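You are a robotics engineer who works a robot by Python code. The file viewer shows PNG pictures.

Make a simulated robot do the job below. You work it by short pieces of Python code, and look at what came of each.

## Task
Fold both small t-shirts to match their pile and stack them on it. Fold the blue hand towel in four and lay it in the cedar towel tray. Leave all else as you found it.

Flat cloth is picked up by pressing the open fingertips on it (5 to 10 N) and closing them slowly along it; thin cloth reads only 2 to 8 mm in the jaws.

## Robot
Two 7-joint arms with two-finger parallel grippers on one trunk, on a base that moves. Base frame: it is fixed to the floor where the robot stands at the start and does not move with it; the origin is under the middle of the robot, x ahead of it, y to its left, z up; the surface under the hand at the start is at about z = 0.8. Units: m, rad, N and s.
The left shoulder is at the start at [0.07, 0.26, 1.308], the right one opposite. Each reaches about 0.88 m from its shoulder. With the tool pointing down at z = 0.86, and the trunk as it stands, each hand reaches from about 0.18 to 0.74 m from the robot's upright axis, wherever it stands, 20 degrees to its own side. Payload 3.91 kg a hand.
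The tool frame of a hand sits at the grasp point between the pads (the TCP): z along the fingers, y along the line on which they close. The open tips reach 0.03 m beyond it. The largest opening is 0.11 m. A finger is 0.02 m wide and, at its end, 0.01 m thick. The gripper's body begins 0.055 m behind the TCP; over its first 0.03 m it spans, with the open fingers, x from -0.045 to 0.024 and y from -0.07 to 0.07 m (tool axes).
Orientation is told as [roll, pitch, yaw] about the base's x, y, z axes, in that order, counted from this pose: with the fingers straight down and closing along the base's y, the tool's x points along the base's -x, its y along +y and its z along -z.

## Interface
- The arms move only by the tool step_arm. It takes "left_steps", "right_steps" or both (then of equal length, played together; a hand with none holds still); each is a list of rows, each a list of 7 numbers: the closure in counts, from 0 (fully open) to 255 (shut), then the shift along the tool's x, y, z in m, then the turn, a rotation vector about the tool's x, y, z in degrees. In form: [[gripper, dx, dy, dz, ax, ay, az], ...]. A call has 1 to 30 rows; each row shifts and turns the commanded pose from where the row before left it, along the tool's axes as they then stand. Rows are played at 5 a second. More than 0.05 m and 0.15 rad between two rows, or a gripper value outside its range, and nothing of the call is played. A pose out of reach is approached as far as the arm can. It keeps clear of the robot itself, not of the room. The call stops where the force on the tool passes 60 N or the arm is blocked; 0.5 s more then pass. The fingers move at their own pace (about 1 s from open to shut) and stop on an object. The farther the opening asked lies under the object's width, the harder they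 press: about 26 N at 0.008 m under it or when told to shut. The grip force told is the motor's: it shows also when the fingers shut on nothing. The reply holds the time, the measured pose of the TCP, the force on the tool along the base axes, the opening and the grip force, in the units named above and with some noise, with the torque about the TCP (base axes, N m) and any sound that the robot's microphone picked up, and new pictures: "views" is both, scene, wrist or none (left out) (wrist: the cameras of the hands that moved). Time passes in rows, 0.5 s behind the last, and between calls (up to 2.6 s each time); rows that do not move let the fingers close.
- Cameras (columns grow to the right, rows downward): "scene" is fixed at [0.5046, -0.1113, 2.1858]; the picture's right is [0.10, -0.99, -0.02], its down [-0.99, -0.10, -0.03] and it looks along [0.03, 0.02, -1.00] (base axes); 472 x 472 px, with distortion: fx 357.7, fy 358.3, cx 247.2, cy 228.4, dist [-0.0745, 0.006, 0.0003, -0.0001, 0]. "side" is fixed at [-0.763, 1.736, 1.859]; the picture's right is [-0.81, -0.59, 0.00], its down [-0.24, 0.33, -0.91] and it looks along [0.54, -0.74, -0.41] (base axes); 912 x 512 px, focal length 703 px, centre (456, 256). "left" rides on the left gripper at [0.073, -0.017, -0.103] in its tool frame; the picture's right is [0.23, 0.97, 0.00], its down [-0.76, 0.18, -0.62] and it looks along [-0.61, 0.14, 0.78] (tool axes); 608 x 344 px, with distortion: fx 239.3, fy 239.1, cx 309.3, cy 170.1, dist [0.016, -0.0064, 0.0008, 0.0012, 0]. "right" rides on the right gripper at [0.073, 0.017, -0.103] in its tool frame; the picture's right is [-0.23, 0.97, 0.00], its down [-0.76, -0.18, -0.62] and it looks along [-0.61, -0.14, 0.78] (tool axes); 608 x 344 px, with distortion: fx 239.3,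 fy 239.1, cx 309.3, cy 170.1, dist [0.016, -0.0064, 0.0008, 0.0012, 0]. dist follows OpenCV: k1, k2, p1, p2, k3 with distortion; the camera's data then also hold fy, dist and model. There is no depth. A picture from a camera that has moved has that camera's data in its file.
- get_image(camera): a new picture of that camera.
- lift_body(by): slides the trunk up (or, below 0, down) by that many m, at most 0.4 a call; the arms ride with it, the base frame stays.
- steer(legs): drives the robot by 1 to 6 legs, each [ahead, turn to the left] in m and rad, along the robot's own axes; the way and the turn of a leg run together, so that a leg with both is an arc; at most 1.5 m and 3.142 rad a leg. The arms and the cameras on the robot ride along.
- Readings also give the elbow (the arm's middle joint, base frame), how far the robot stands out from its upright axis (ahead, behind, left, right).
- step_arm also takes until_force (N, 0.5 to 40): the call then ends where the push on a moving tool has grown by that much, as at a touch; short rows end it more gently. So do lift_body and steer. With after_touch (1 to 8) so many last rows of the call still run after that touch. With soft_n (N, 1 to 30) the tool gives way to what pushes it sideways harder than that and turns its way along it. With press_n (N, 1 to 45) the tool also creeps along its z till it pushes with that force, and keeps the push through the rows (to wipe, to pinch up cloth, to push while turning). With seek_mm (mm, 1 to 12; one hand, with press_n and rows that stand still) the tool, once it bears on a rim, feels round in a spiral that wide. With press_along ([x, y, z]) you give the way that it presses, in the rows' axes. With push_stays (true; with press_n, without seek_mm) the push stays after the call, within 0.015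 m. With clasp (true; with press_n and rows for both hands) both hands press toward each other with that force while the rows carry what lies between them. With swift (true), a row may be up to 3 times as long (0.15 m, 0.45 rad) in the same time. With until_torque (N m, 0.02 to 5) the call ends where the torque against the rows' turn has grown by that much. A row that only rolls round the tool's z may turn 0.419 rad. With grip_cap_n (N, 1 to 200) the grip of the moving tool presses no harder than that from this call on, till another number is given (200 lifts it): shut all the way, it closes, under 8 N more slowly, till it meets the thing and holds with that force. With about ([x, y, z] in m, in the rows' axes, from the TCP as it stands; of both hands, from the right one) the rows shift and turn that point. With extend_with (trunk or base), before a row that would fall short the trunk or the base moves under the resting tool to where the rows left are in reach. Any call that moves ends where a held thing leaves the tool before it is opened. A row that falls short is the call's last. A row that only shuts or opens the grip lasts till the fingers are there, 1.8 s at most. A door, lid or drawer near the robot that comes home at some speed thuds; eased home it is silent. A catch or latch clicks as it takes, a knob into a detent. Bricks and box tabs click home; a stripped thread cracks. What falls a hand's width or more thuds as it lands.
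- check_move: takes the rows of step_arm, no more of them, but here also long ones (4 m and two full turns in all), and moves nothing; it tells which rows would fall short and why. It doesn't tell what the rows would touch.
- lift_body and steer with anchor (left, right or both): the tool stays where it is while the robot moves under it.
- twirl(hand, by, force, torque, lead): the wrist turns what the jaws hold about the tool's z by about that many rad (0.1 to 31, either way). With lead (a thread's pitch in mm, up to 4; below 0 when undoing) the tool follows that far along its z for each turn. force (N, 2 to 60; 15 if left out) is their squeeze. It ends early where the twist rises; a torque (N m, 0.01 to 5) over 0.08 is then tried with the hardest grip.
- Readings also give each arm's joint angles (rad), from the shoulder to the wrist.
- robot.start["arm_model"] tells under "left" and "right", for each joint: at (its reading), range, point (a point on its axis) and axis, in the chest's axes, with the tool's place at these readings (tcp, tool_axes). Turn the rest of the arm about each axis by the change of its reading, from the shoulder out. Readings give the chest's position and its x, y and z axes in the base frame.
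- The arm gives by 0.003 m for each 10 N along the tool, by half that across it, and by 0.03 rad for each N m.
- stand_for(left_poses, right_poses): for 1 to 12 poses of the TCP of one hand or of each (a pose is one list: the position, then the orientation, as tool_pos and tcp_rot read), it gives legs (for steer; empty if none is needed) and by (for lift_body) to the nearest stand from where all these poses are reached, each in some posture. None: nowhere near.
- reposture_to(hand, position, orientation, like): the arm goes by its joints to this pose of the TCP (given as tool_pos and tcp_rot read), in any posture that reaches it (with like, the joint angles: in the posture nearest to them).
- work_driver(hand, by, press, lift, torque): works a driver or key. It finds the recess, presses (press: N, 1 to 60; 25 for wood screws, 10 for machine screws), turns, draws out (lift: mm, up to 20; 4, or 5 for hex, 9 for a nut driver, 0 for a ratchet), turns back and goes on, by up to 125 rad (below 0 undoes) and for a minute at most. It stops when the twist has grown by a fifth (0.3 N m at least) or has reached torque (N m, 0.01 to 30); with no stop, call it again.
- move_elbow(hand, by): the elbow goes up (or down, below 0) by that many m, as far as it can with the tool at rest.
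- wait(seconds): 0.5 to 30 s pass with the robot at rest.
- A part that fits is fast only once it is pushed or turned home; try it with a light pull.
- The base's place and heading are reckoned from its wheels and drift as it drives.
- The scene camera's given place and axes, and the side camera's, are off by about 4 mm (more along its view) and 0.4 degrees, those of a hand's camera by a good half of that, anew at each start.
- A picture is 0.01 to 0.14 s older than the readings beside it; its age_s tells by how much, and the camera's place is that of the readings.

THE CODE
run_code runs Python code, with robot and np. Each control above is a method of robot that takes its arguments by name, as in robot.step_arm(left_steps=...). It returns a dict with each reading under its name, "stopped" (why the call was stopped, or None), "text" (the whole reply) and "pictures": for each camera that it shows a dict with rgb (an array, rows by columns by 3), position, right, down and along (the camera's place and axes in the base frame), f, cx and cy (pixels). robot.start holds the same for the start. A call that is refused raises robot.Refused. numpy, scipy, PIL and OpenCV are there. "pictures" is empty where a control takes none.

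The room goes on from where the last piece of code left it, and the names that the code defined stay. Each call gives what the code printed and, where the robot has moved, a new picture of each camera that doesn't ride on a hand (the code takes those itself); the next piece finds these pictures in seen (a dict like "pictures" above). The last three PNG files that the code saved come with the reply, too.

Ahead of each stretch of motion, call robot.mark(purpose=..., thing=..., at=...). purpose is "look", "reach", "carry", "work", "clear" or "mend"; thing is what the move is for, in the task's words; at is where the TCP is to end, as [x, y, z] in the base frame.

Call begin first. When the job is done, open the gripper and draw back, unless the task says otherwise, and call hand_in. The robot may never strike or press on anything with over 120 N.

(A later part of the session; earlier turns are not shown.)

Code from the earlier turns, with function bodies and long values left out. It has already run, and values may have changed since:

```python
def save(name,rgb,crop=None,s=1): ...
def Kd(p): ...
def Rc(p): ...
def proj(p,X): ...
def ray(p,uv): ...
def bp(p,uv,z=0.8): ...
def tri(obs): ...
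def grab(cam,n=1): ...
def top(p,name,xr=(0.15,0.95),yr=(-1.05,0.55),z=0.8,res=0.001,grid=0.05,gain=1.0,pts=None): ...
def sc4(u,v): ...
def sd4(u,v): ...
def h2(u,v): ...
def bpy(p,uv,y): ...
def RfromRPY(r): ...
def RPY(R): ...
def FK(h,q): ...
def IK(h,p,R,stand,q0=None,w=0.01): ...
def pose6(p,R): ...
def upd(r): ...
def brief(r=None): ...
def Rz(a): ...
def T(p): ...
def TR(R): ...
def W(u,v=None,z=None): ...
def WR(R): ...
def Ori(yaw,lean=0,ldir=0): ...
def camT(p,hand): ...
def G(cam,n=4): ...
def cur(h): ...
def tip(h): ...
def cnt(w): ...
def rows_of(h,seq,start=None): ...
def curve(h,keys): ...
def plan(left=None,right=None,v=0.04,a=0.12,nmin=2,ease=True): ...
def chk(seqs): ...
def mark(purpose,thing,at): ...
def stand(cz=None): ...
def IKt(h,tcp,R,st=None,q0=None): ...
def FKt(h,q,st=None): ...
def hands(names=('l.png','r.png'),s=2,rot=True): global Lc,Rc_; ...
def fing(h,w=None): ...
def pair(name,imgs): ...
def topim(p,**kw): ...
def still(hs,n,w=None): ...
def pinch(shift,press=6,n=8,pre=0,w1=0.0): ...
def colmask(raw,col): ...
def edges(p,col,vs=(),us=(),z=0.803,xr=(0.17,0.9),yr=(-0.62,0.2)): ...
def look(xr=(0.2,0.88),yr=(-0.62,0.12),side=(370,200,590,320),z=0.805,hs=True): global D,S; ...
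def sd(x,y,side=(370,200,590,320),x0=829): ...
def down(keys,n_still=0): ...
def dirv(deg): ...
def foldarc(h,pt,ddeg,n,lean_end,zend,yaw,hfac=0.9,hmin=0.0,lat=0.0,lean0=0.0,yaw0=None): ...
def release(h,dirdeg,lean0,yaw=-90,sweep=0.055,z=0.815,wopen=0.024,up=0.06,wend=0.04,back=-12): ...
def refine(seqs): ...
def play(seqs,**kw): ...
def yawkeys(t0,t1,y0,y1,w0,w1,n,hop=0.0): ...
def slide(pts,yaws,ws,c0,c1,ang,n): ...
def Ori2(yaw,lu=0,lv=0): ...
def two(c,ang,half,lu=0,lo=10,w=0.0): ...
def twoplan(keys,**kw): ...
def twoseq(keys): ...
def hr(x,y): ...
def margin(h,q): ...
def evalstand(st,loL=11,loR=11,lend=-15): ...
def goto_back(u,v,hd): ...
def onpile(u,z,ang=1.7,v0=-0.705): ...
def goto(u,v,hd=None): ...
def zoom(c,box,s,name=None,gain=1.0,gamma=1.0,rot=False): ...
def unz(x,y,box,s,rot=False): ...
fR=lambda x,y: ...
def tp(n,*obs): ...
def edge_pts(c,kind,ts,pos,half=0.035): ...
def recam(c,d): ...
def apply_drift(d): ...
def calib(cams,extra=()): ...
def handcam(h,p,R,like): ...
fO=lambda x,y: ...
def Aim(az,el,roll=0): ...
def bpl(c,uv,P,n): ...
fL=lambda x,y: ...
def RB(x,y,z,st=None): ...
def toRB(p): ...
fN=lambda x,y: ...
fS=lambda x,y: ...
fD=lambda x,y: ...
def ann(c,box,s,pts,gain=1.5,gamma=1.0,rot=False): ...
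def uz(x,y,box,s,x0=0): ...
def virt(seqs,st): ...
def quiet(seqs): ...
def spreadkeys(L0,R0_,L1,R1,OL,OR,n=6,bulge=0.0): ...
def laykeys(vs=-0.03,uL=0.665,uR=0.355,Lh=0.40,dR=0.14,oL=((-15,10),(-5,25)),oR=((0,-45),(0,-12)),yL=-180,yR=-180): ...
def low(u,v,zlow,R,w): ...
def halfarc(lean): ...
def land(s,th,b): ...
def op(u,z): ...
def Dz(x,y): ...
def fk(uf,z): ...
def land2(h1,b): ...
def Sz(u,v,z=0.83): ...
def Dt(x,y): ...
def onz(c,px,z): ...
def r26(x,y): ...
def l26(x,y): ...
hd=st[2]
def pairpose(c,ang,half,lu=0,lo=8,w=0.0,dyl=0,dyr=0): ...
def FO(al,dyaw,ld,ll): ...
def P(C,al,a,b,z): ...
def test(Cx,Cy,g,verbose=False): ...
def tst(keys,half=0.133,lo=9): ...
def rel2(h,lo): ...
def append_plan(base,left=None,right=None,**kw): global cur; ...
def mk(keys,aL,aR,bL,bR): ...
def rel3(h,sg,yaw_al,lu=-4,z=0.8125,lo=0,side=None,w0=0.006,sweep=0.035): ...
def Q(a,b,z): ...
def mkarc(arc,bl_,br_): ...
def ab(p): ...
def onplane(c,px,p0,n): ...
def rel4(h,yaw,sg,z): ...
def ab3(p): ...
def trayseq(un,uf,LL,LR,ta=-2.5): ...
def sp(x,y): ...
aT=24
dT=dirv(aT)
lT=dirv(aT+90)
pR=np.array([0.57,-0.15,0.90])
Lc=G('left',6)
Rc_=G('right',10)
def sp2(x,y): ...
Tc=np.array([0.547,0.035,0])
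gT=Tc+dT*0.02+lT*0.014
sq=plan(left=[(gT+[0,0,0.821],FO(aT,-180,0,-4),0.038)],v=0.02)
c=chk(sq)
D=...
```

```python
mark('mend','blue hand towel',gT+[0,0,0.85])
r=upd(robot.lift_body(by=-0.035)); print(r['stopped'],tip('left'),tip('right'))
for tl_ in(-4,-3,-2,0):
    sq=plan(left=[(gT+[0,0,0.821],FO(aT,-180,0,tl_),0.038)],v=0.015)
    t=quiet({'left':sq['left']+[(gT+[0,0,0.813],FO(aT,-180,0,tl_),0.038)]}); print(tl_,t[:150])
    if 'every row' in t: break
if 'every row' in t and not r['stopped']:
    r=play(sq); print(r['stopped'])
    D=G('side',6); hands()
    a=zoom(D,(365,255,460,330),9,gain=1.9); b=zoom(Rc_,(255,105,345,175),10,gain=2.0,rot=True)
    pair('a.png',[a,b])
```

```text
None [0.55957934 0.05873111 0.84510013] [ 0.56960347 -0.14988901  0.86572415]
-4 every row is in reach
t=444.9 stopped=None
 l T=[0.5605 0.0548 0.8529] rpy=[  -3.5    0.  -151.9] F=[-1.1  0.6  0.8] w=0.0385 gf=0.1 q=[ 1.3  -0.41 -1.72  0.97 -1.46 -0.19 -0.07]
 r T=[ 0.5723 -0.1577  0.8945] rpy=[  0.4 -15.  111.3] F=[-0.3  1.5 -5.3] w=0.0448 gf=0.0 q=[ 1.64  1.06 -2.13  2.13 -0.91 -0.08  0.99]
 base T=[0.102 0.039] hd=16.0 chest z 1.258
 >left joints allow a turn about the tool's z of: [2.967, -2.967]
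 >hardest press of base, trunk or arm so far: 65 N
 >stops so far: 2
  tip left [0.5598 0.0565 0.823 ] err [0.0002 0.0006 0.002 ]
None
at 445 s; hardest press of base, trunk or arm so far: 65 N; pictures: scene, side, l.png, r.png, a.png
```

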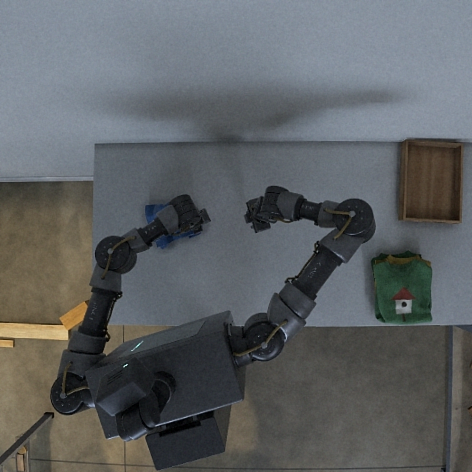

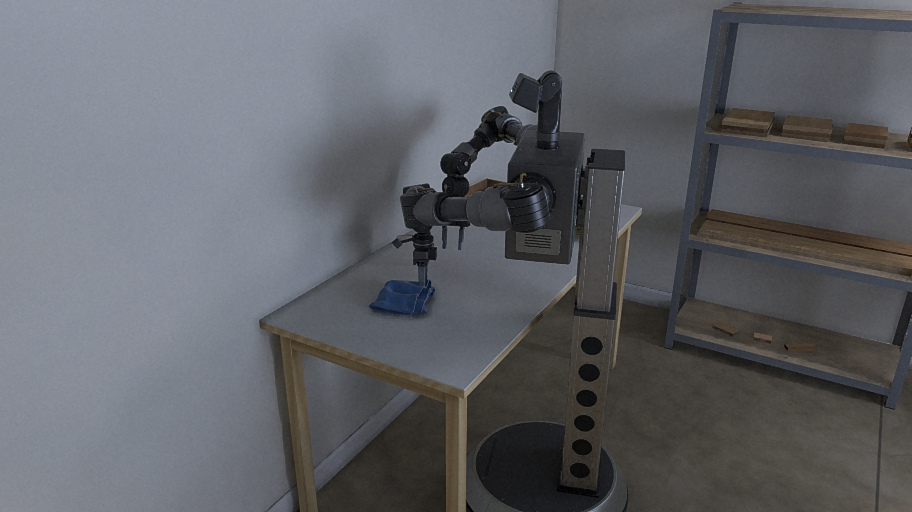

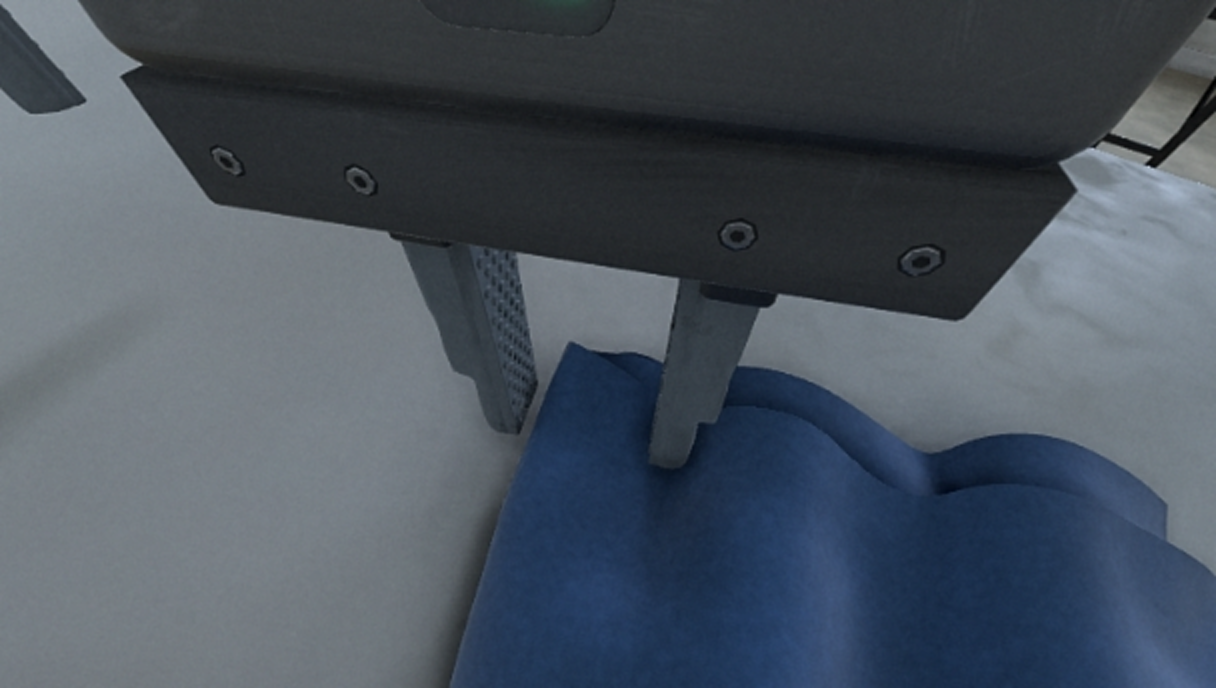

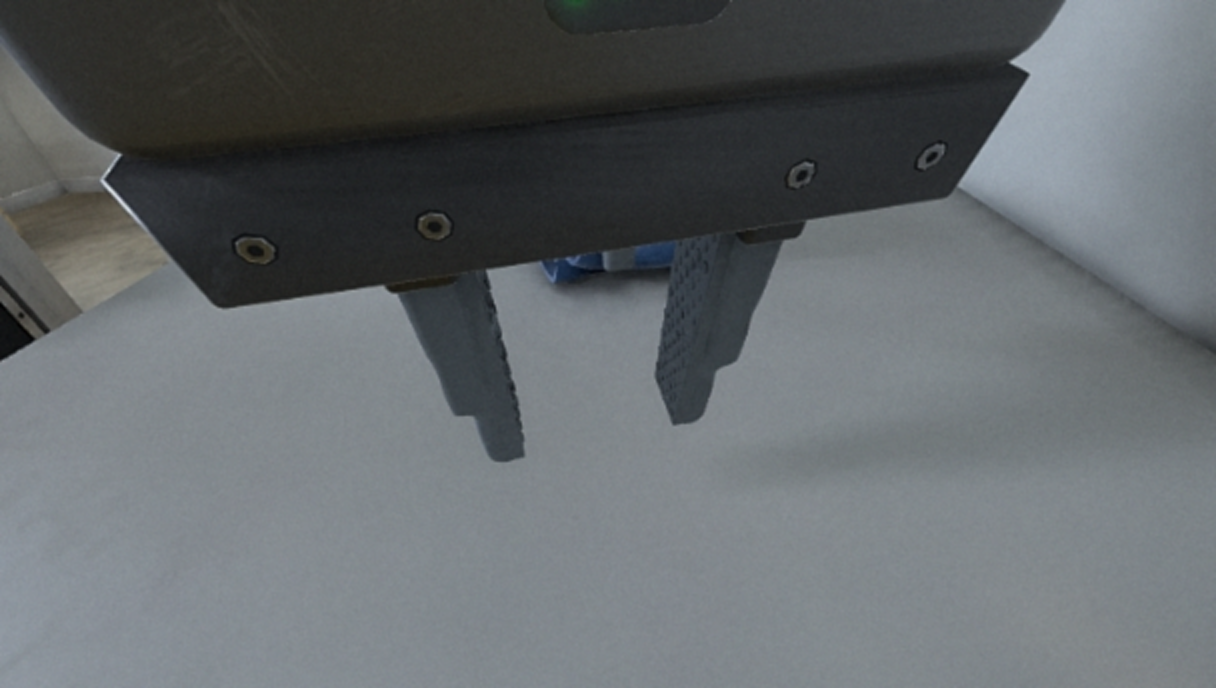

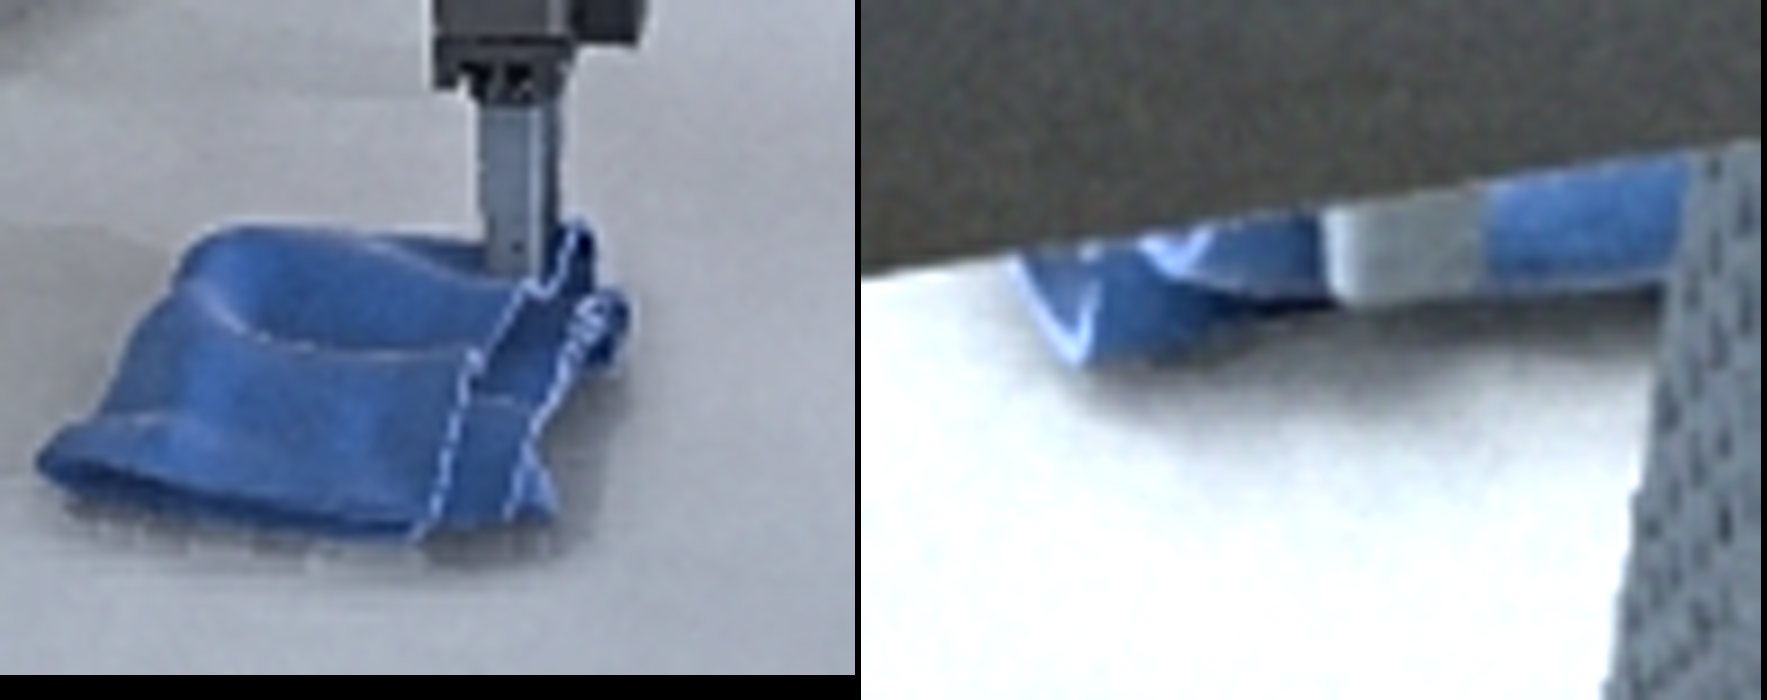

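```python
Rq=FO(aT,-180,0,-3.5); t0=gT+[0,0,0.8165]
s=[(gT+[0,0,0.819],Rq,0.038),(t0,Rq,0.038)]+[(t0+lT*0.012*(i+1)/7,Rq,0.038*(1-(i+1)/7)) for i in range(7)]+[(t0+lT*0.012,Rq,0)]
sq={'left':s}; c=chk(sq)
if 'every row' in c['text']:
    r=play(sq); print(r['stopped'])
    D=G('side',6); hands()
    a=zoom(D,(365,255,460,330),9,gain=1.9); b=zoom(Lc,(250,160,360,260),7,gain=2.0,rot=True)
    pair('a.png',[a,b])
```

```text
10 rows; check: every row is in reach
t=447.1 stopped=None
 l T=[0.5558 0.0647 0.8463] rpy=[  -3.6    0.  -151.4] F=[-1.6 -0.1  1.6] w=0.0045 gf=25.9 q=[ 1.37 -0.39 -1.89  1.07 -1.33 -0.04  0.04]
 r T=[ 0.5722 -0.1575  0.8945] rpy=[  0.4 -15.  111.3] F=[ 0.1  1.9 -4.7] w=0.0448 gf=0.1 q=[ 1.64  1.06 -2.13  2.13 -0.9  -0.08  0.99]
 base T=[0.102 0.039] hd=16.0 chest z 1.259
 >left joints allow a turn about the tool's z of: [3.142, -2.967]
 >hardest press of base, trunk or arm so far: 65 N
 >stops so far: 2
  tip left [0.555  0.0664 0.8164] err [ 0.0003 -0.0004 -0.0001]
None
at 447 s; hardest press of base, trunk or arm so far: 65 N; pictures: scene, side, l.png, r.png, a.png
```

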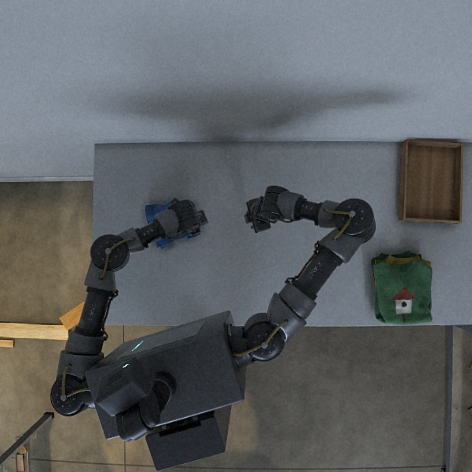

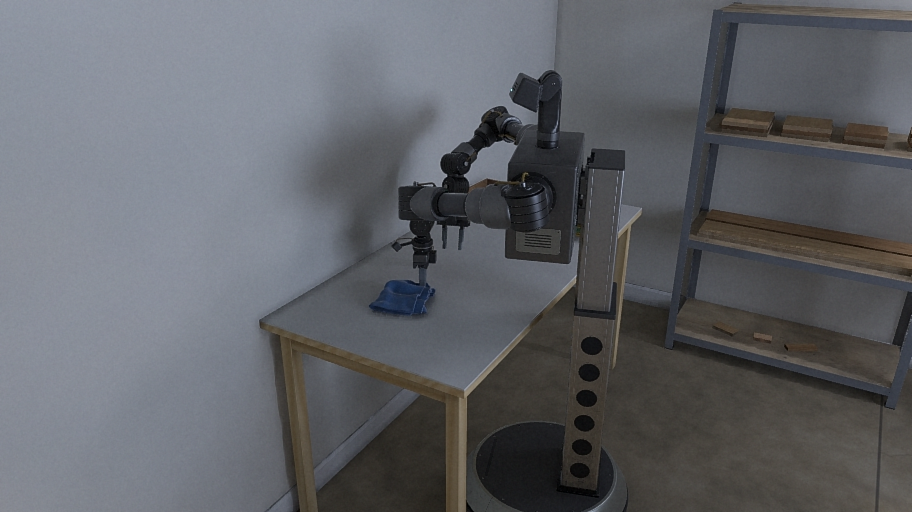

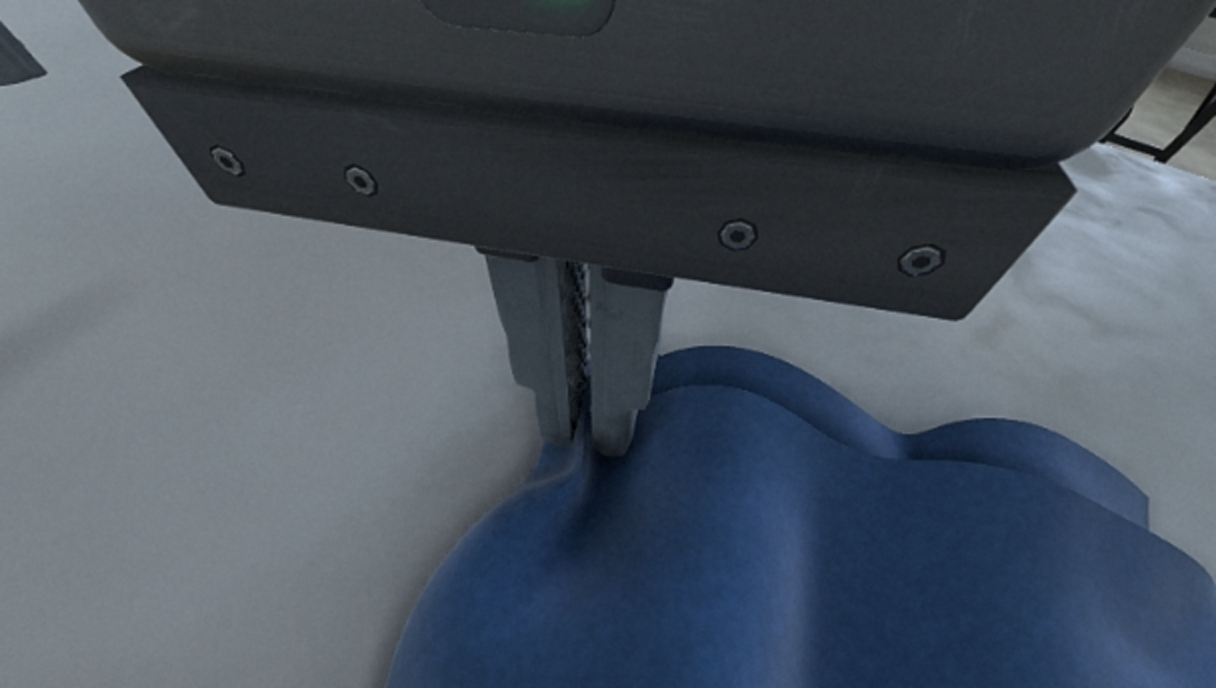

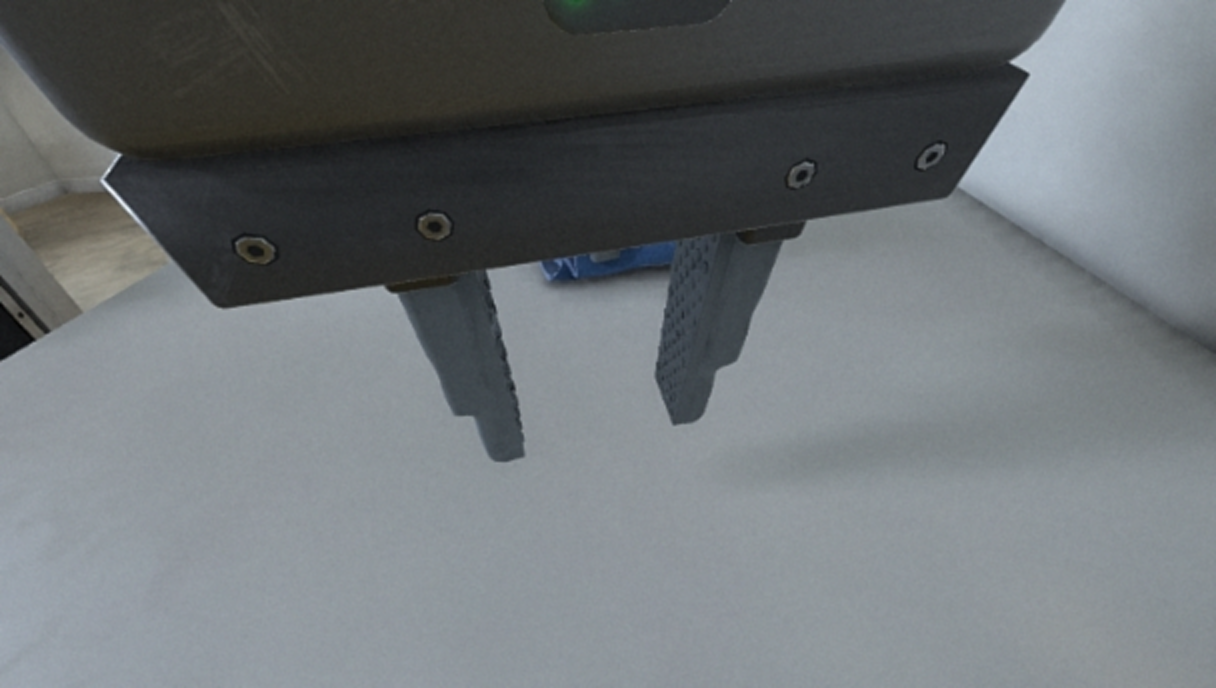

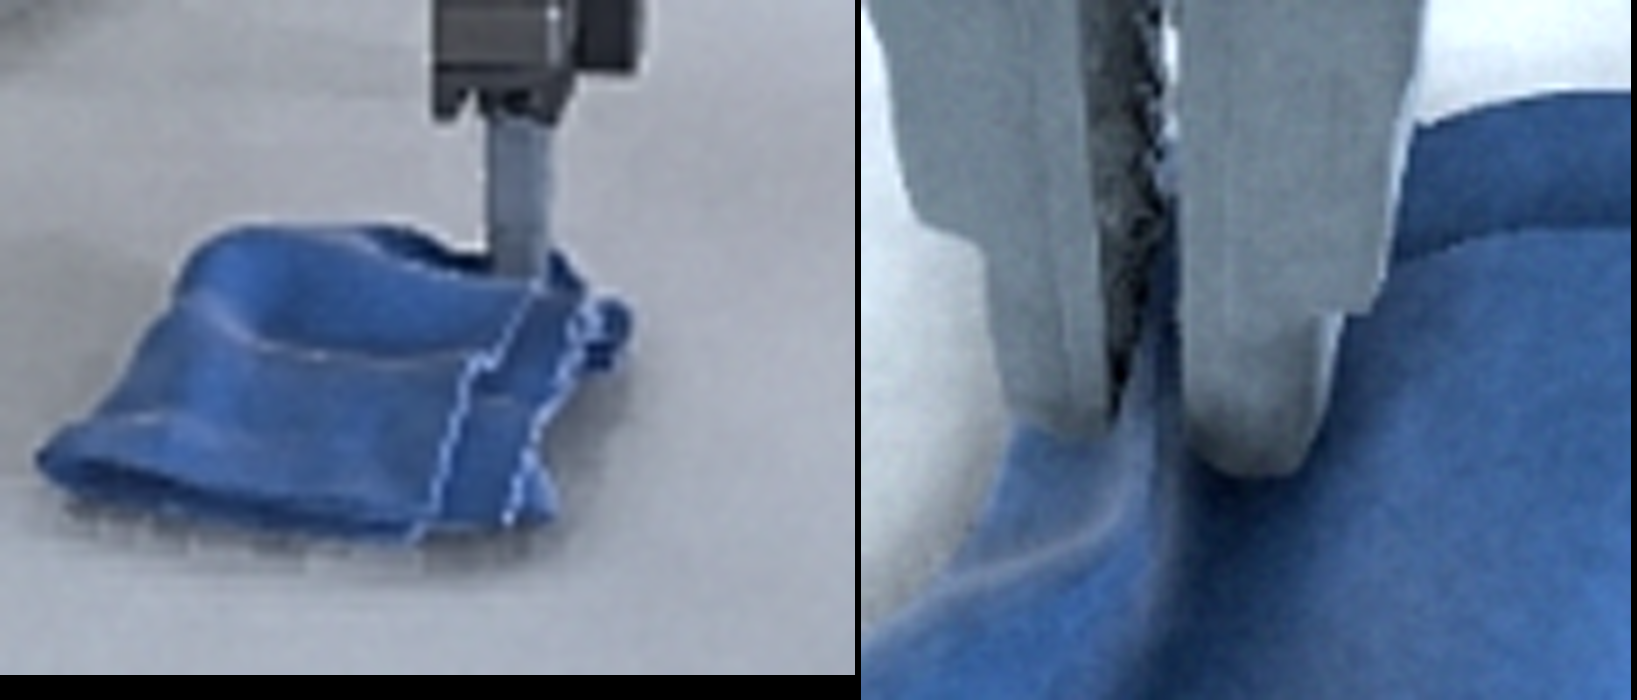

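```python
t0=tip('left')
KL=[(t0+[0.002,0.008,0.035],FO(aT,-182,0,0),0),(np.array([0.575,0.125,0.905]),FO(aT,-195,0,8),0),(np.array([0.595,0.205,0.935]),FO(aT,-215,0,15),0)]
KR=[(np.array([0.565,-0.14,0.875]),FO(hd,-258,0,-14),0.044),(np.array([0.55,-0.085,0.88]),FO(hd,-220,0,-12),0.042),(np.array([0.535,0.01,0.875]),FO(aT,-185,0,-10),0.04)]
sq=plan(left=KL,right=KR,v=0.028,a=0.14)
c=chk(sq)
print([round(np.linalg.norm(a[0]-b[0]),3) for a,b in zip(sq['left'],sq['right'])])
if 'every row' in c['text']:
    mark('mend','blue hand towel',KL[-1][0]+[0,0,0.03])
    r=play(sq); print(r['stopped'])
    S=G('scene',6); D=G('side',6); hands()
    a=zoom(D,(355,245,460,330),9,gain=1.9); b=topim(S,xr=(0.38,0.75),yr=(-0.08,0.32),res=0.0006,z=0.815,gain=1.6)
    pair('a.png',[a,b])
```

```text
13 rows; check: every row is in reach
[np.float64(0.22), np.float64(0.216), np.float64(0.214), np.float64(0.213), np.float64(0.212), np.float64(0.213), np.float64(0.213), np.float64(0.213), np.float64(0.213), np.float64(0.213), np.float64(0.213), np.float64(0.213), np.float64(0.213)]
t=450.3 stopped=None
 l T=[0.5919 0.2131 0.9636] rpy=[ 12.6   8.6 174.1] F=[-1.3 -0.1 -0.1] w=0.0043 gf=26.1 q=[ 1.63  0.2  -1.8   1.64 -1.08  0.04 -0.62]
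 r T=[0.5366 0.0053 0.9045] rpy=[ -10.2   -0.6 -156.2] F=[ 0.4  2.2 -6.6] w=0.0418 gf=0.0 q=[ 1.64  0.52 -2.07  2.15 -0.96 -0.18 -0.06]
 base T=[0.102 0.039] hd=16.0 chest z 1.258
 >left joints allow a turn about the tool's z of: [2.618, -3.665]
 >right joints allow a turn about the tool's z of: [2.967, -2.967]
 >hardest press of base, trunk or arm so far: 65 N
 >stops so far: 2
  tip left [0.595  0.2059 0.9347] err [ 0.      0.0009 -0.0003]
  tip right [0.5345 0.0102 0.875 ] err [-0.0005  0.0002 -0.    ]
None
at 450 s; hardest press of base, trunk or arm so far: 65 N; pictures: scene, side, l.png, r.png, a.png
```

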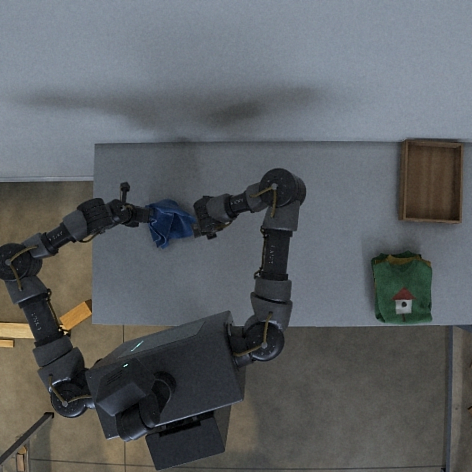

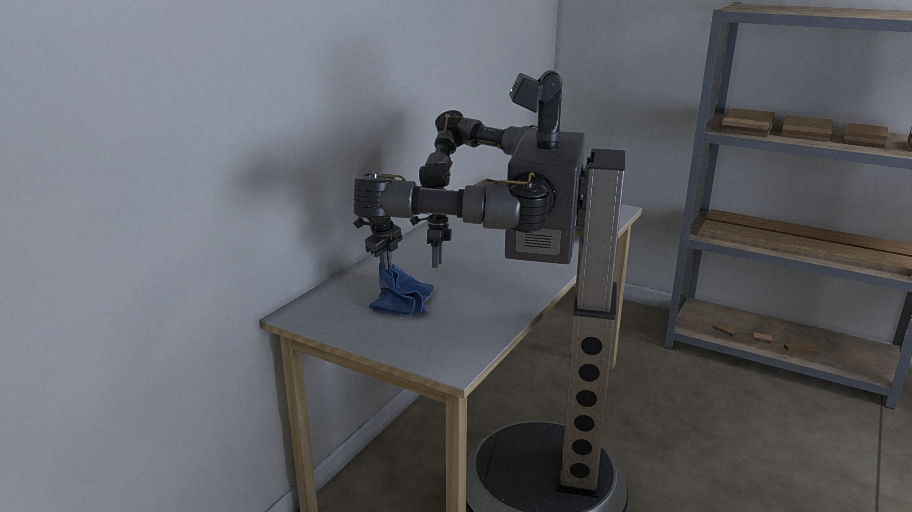

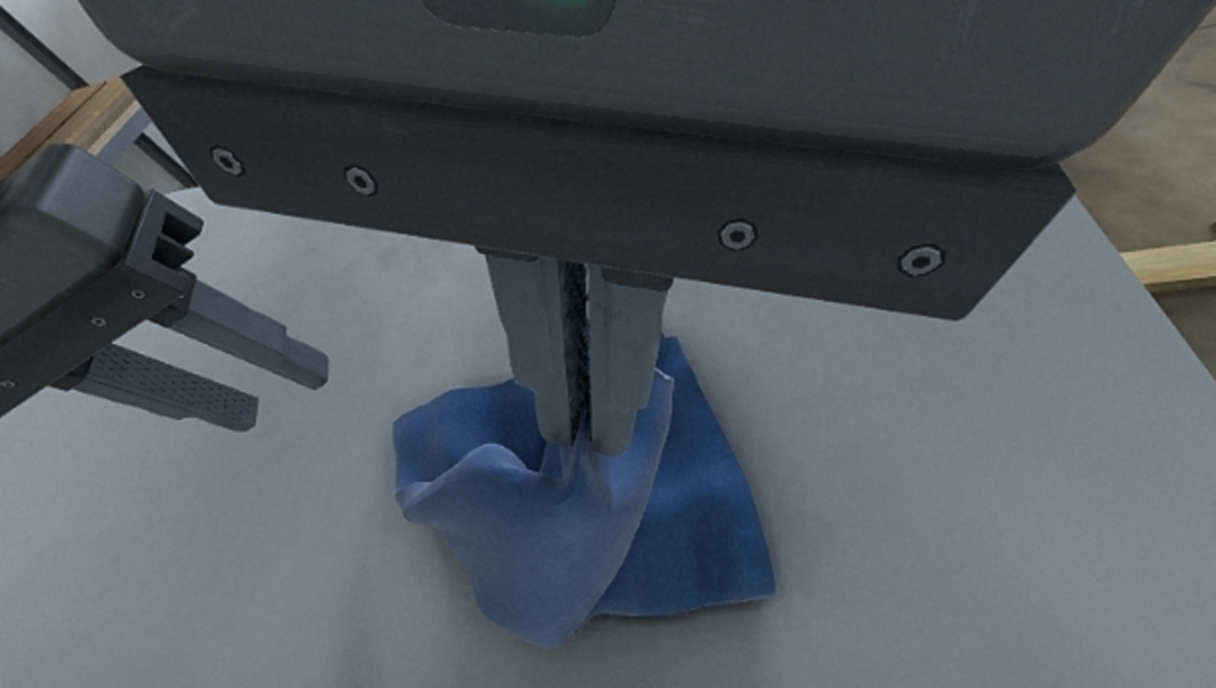

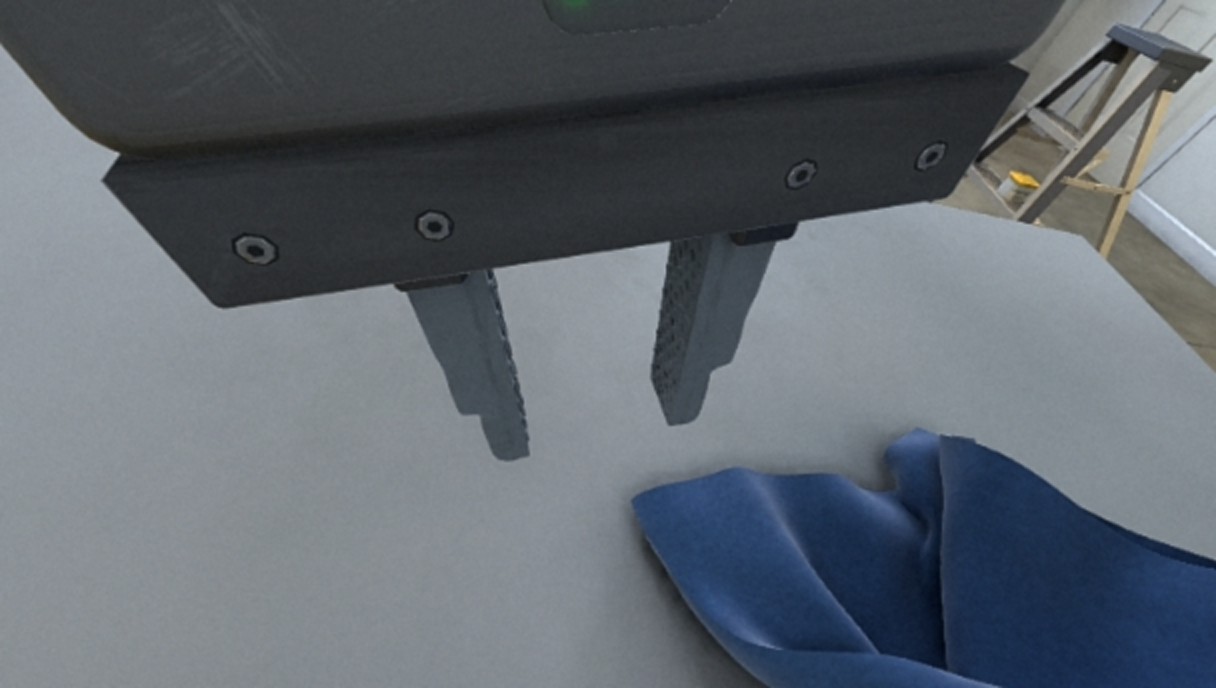

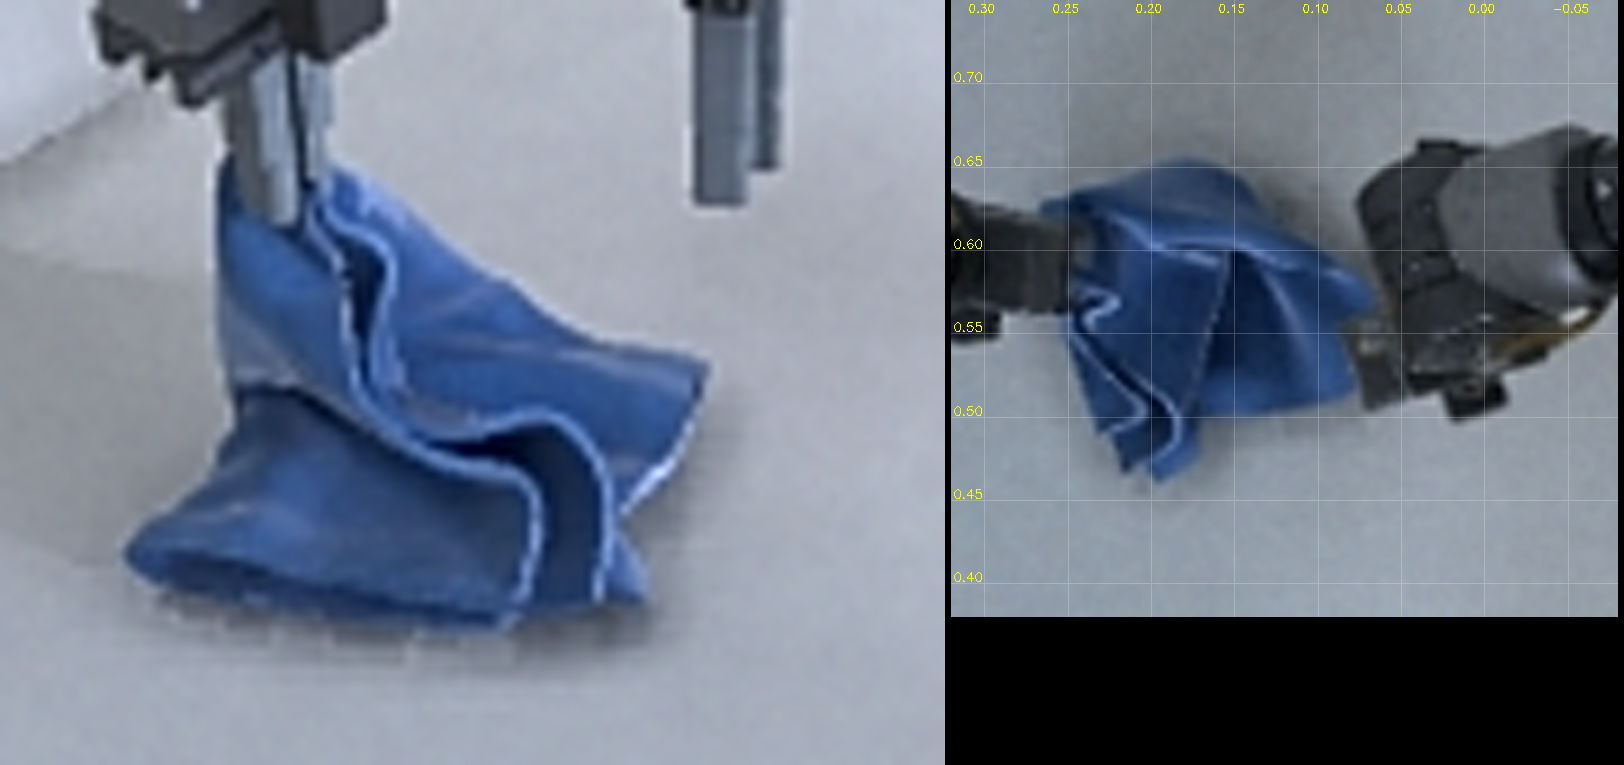

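```python
print(*tri([(Rc_,np.array(hr(632,500))),(Lc,np.array(hr(394,423)))]))
print(*tri([(Rc_,np.array(hr(632,500))),(D,sp2(708,367))]))
for px in((632,500),(648,540),(680,592),(720,640),(735,468)): print(px,[np.ravel(onz(Rc_,hr(*px),z)).round(3) for z in(0.806,0.815)])
for px in((394,423),(396,490),(410,520)): print(px,[np.ravel(onz(Lc,hr(*px),z)).round(3) for z in(0.806,0.815,0.825)])
zoom(Rc_,(300,205,480,344),6,'r.png',gain=2.0,rot=True); zoom(Lc,(185,160,395,330),5,'l.png',gain=2.0,rot=True);
```

```text
[0.52777247 0.03606032 0.81380859] [array([-0. ,  0.2]), array([-0. , -0.1])]
[0.52932589 0.03713299 0.81341119] [array([-1.1, -2. ]), array([ 0.5, -0.1])]
(632, 500) [array([0.524, 0.038, 0.806]), array([0.529, 0.036, 0.815])]
(648, 540) [array([0.54 , 0.045, 0.806]), array([0.544, 0.043, 0.815])]
(680, 592) [array([0.558, 0.059, 0.806]), array([0.561, 0.056, 0.815])]
(720, 640) [array([0.573, 0.074, 0.806]), array([0.575, 0.07 , 0.815])]
(735, 468) [array([0.499, 0.087, 0.806]), array([0.505, 0.083, 0.815])]
(394, 423) [array([0.524, 0.03 , 0.806]), array([0.528, 0.037, 0.815]), array([0.533, 0.045, 0.825])]
(396, 490) [array([0.57 , 0.044, 0.806]), array([0.573, 0.051, 0.815]), array([0.577, 0.058, 0.825])]
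(410, 520) [array([0.589, 0.059, 0.806]), array([0.591, 0.065, 0.815]), array([0.594, 0.072, 0.825])]
at 450 s; hardest press of base, trunk or arm so far: 65 N; pictures: r.png, l.png
```

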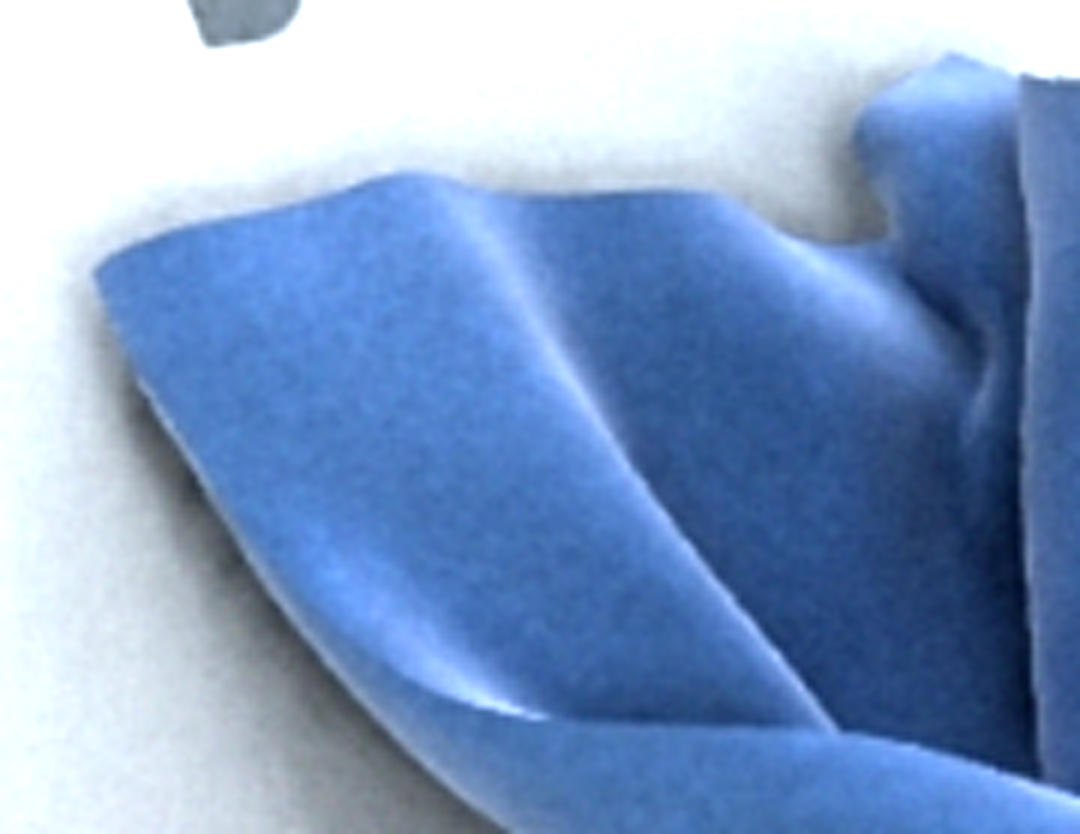

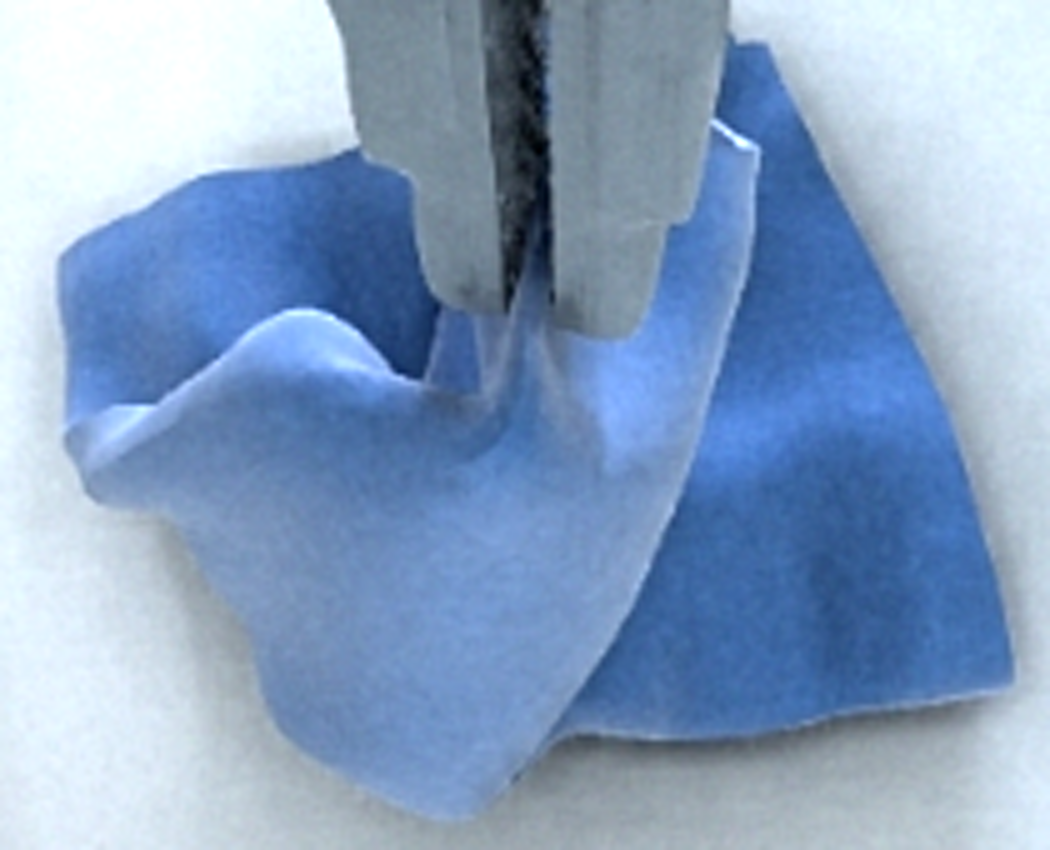

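```python
aB=27; dB=dirv(aB); lB=dirv(aB+90); Bc=np.array([0.528,0.036,0])
gB=Bc+dB*0.016+lB*0.014
sq=plan(right=[(gB+[0,0,0.845],FO(aB,-180,0,-9),0.038),(gB+[0,0,0.809],FO(aB,-180,0,-8),0.037)],v=0.022)
c=chk(sq)
if 'every row' in c['text']:
    mark('mend','blue hand towel',gB+[0,0,0.836])
    r=play(sq)
    if not r['stopped']:
        r=pinch({'right':lB*0.014},press=4,n=8,pre=2)
    D=G('side',6); hands()
    zoom(D,(355,245,460,330),9,'a.png',gain=1.9)
```

```text
6 rows; check: every row is in reach
t=451.9 stopped=None
 l T=[0.5921 0.2128 0.9632] rpy=[ 12.5   8.6 174.1] F=[-0.9 -0.1  0.1] w=0.0043 gf=26.0 q=[ 1.62  0.2  -1.8   1.64 -1.08  0.04 -0.62]
 r T=[0.538  0.0516 0.8384] rpy=[-8.000e+00 -1.000e-01 -1.488e+02] F=[ 0.1  2.7 -5.5] w=0.0389 gf=0.0 q=[ 1.51  0.34 -2.11  1.93 -0.92 -0.21 -0.22]
 base T=[0.102 0.039] hd=16.0 chest z 1.259
 >right joints allow a turn about the tool's z of: [3.316, -2.793]
 >hardest press of base, trunk or arm so far: 65 N
 >stops so far: 2
  tip right [0.5361 0.0554 0.8087] err [ 0.0002 -0.0004 -0.0003]
t=454.4 stopped=None
 l T=[0.5916 0.2126 0.9635] rpy=[ 12.5   8.6 174. ] F=[-1.2  0.1  0. ] w=0.0043 gf=25.6 q=[ 1.62  0.2  -1.8   1.64 -1.08  0.04 -0.62]
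 r T=[0.5318 0.0642 0.8366] rpy=[  -7.9    0.3 -149. ] F=[ 1.  -0.1  3. ] w=0.0070 gf=10.1 q=[ 1.5   0.3  -2.1   1.92 -0.92 -0.23 -0.2 ]
 base T=[0.102 0.039] hd=16.0 chest z 1.259
 >right joints allow a turn about the tool's z of: [3.316, -2.967]
 >hardest press of base, trunk or arm so far: 65 N
 >stops so far: 2
[array([0.5301, 0.0679, 0.8069])]
at 454 s; hardest press of base, trunk or arm so far: 65 N; pictures: scene, side, l.png, r.png, a.png
```

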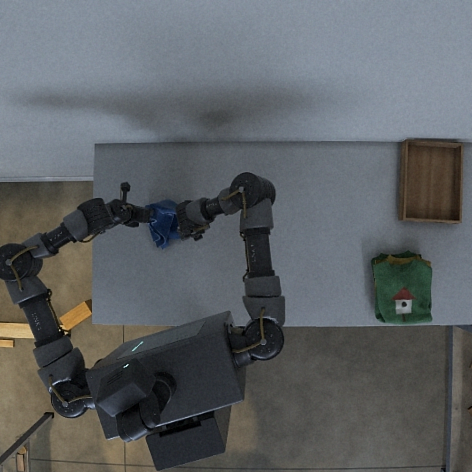

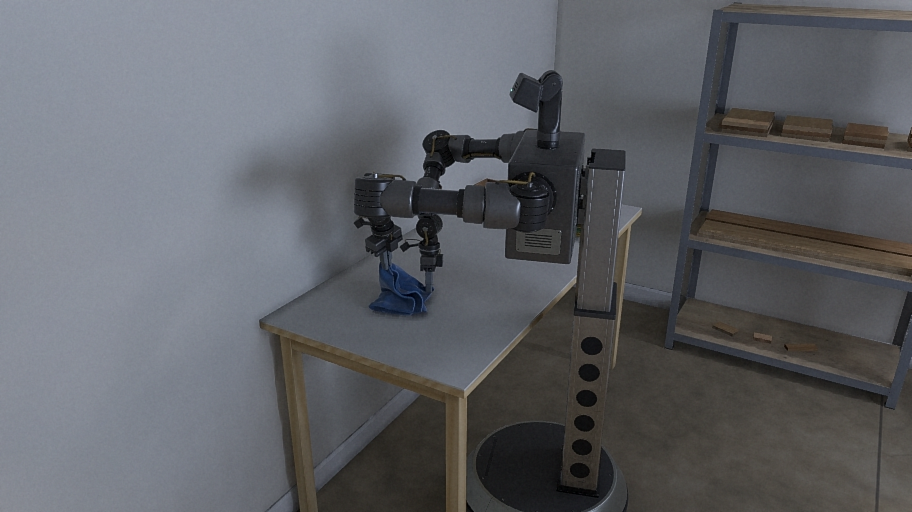

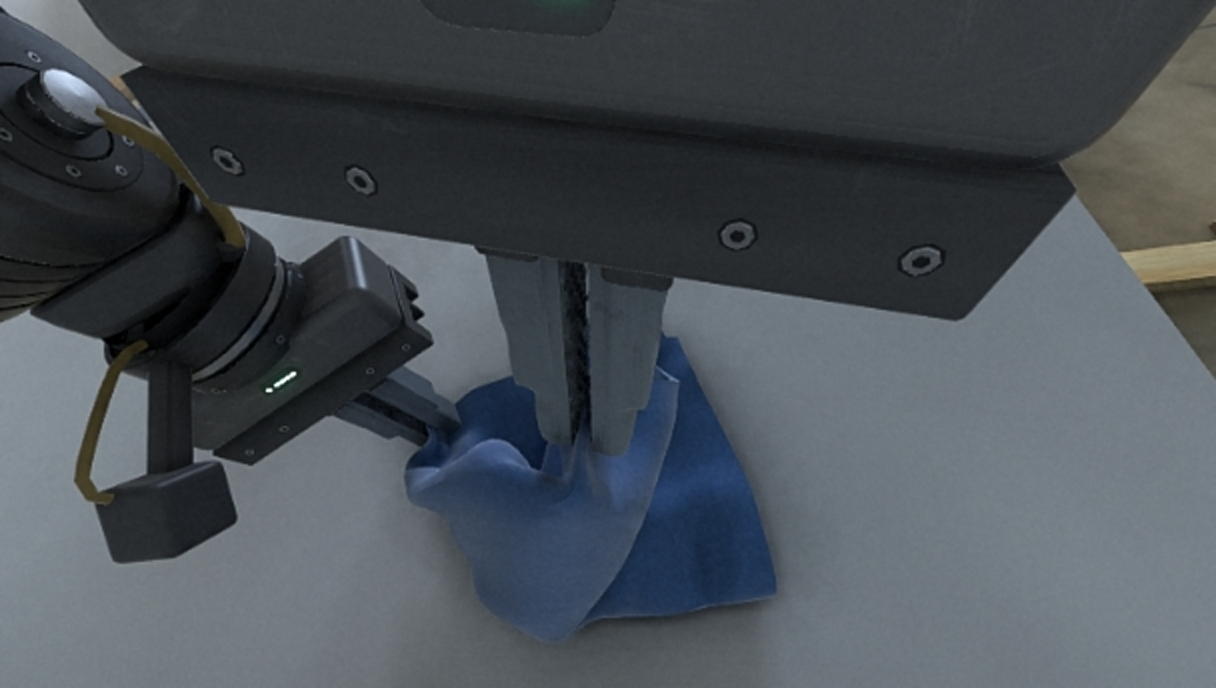

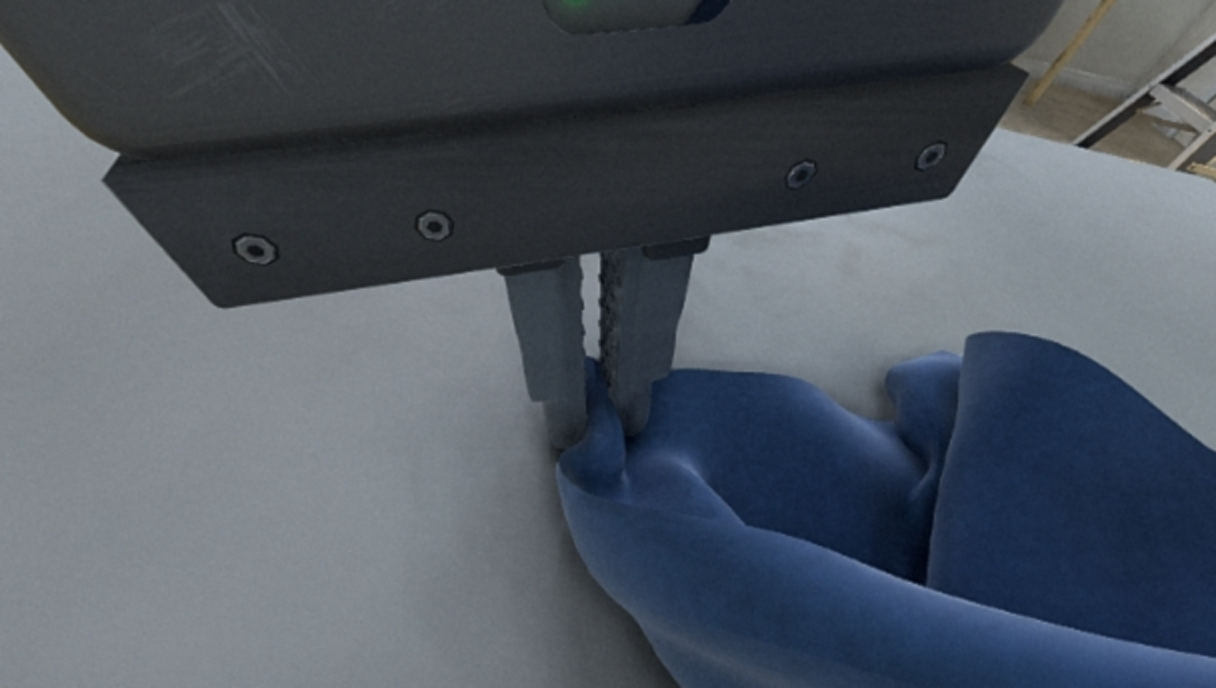

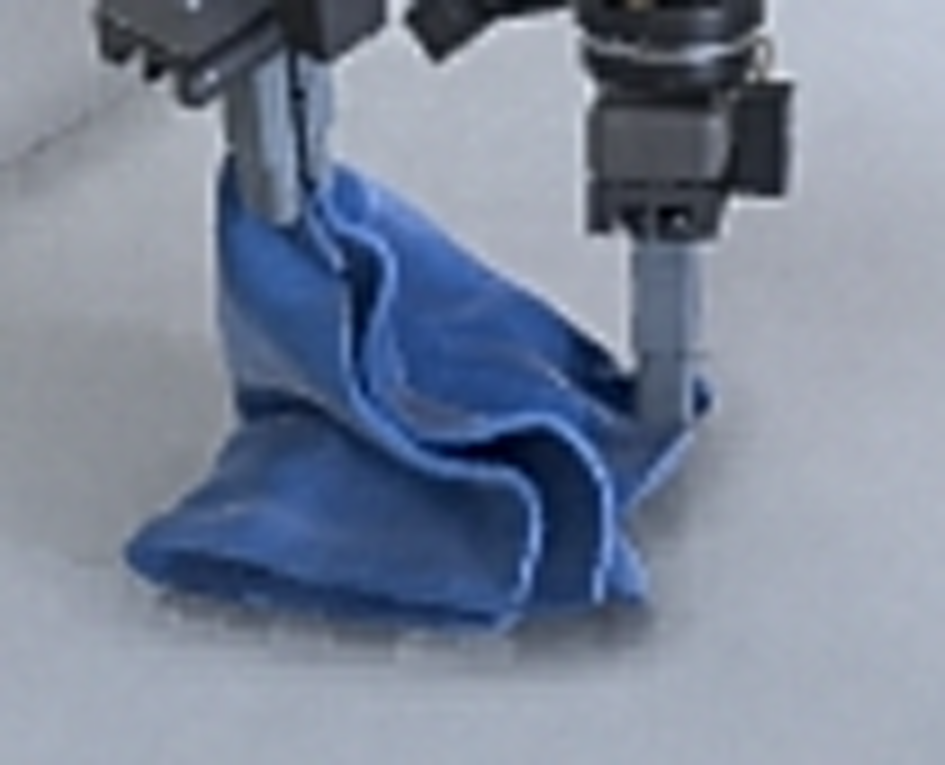

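```python
hands()
```

```text
at 454 s; hardest press of base, trunk or arm so far: 65 N; pictures: l.png, r.png
```

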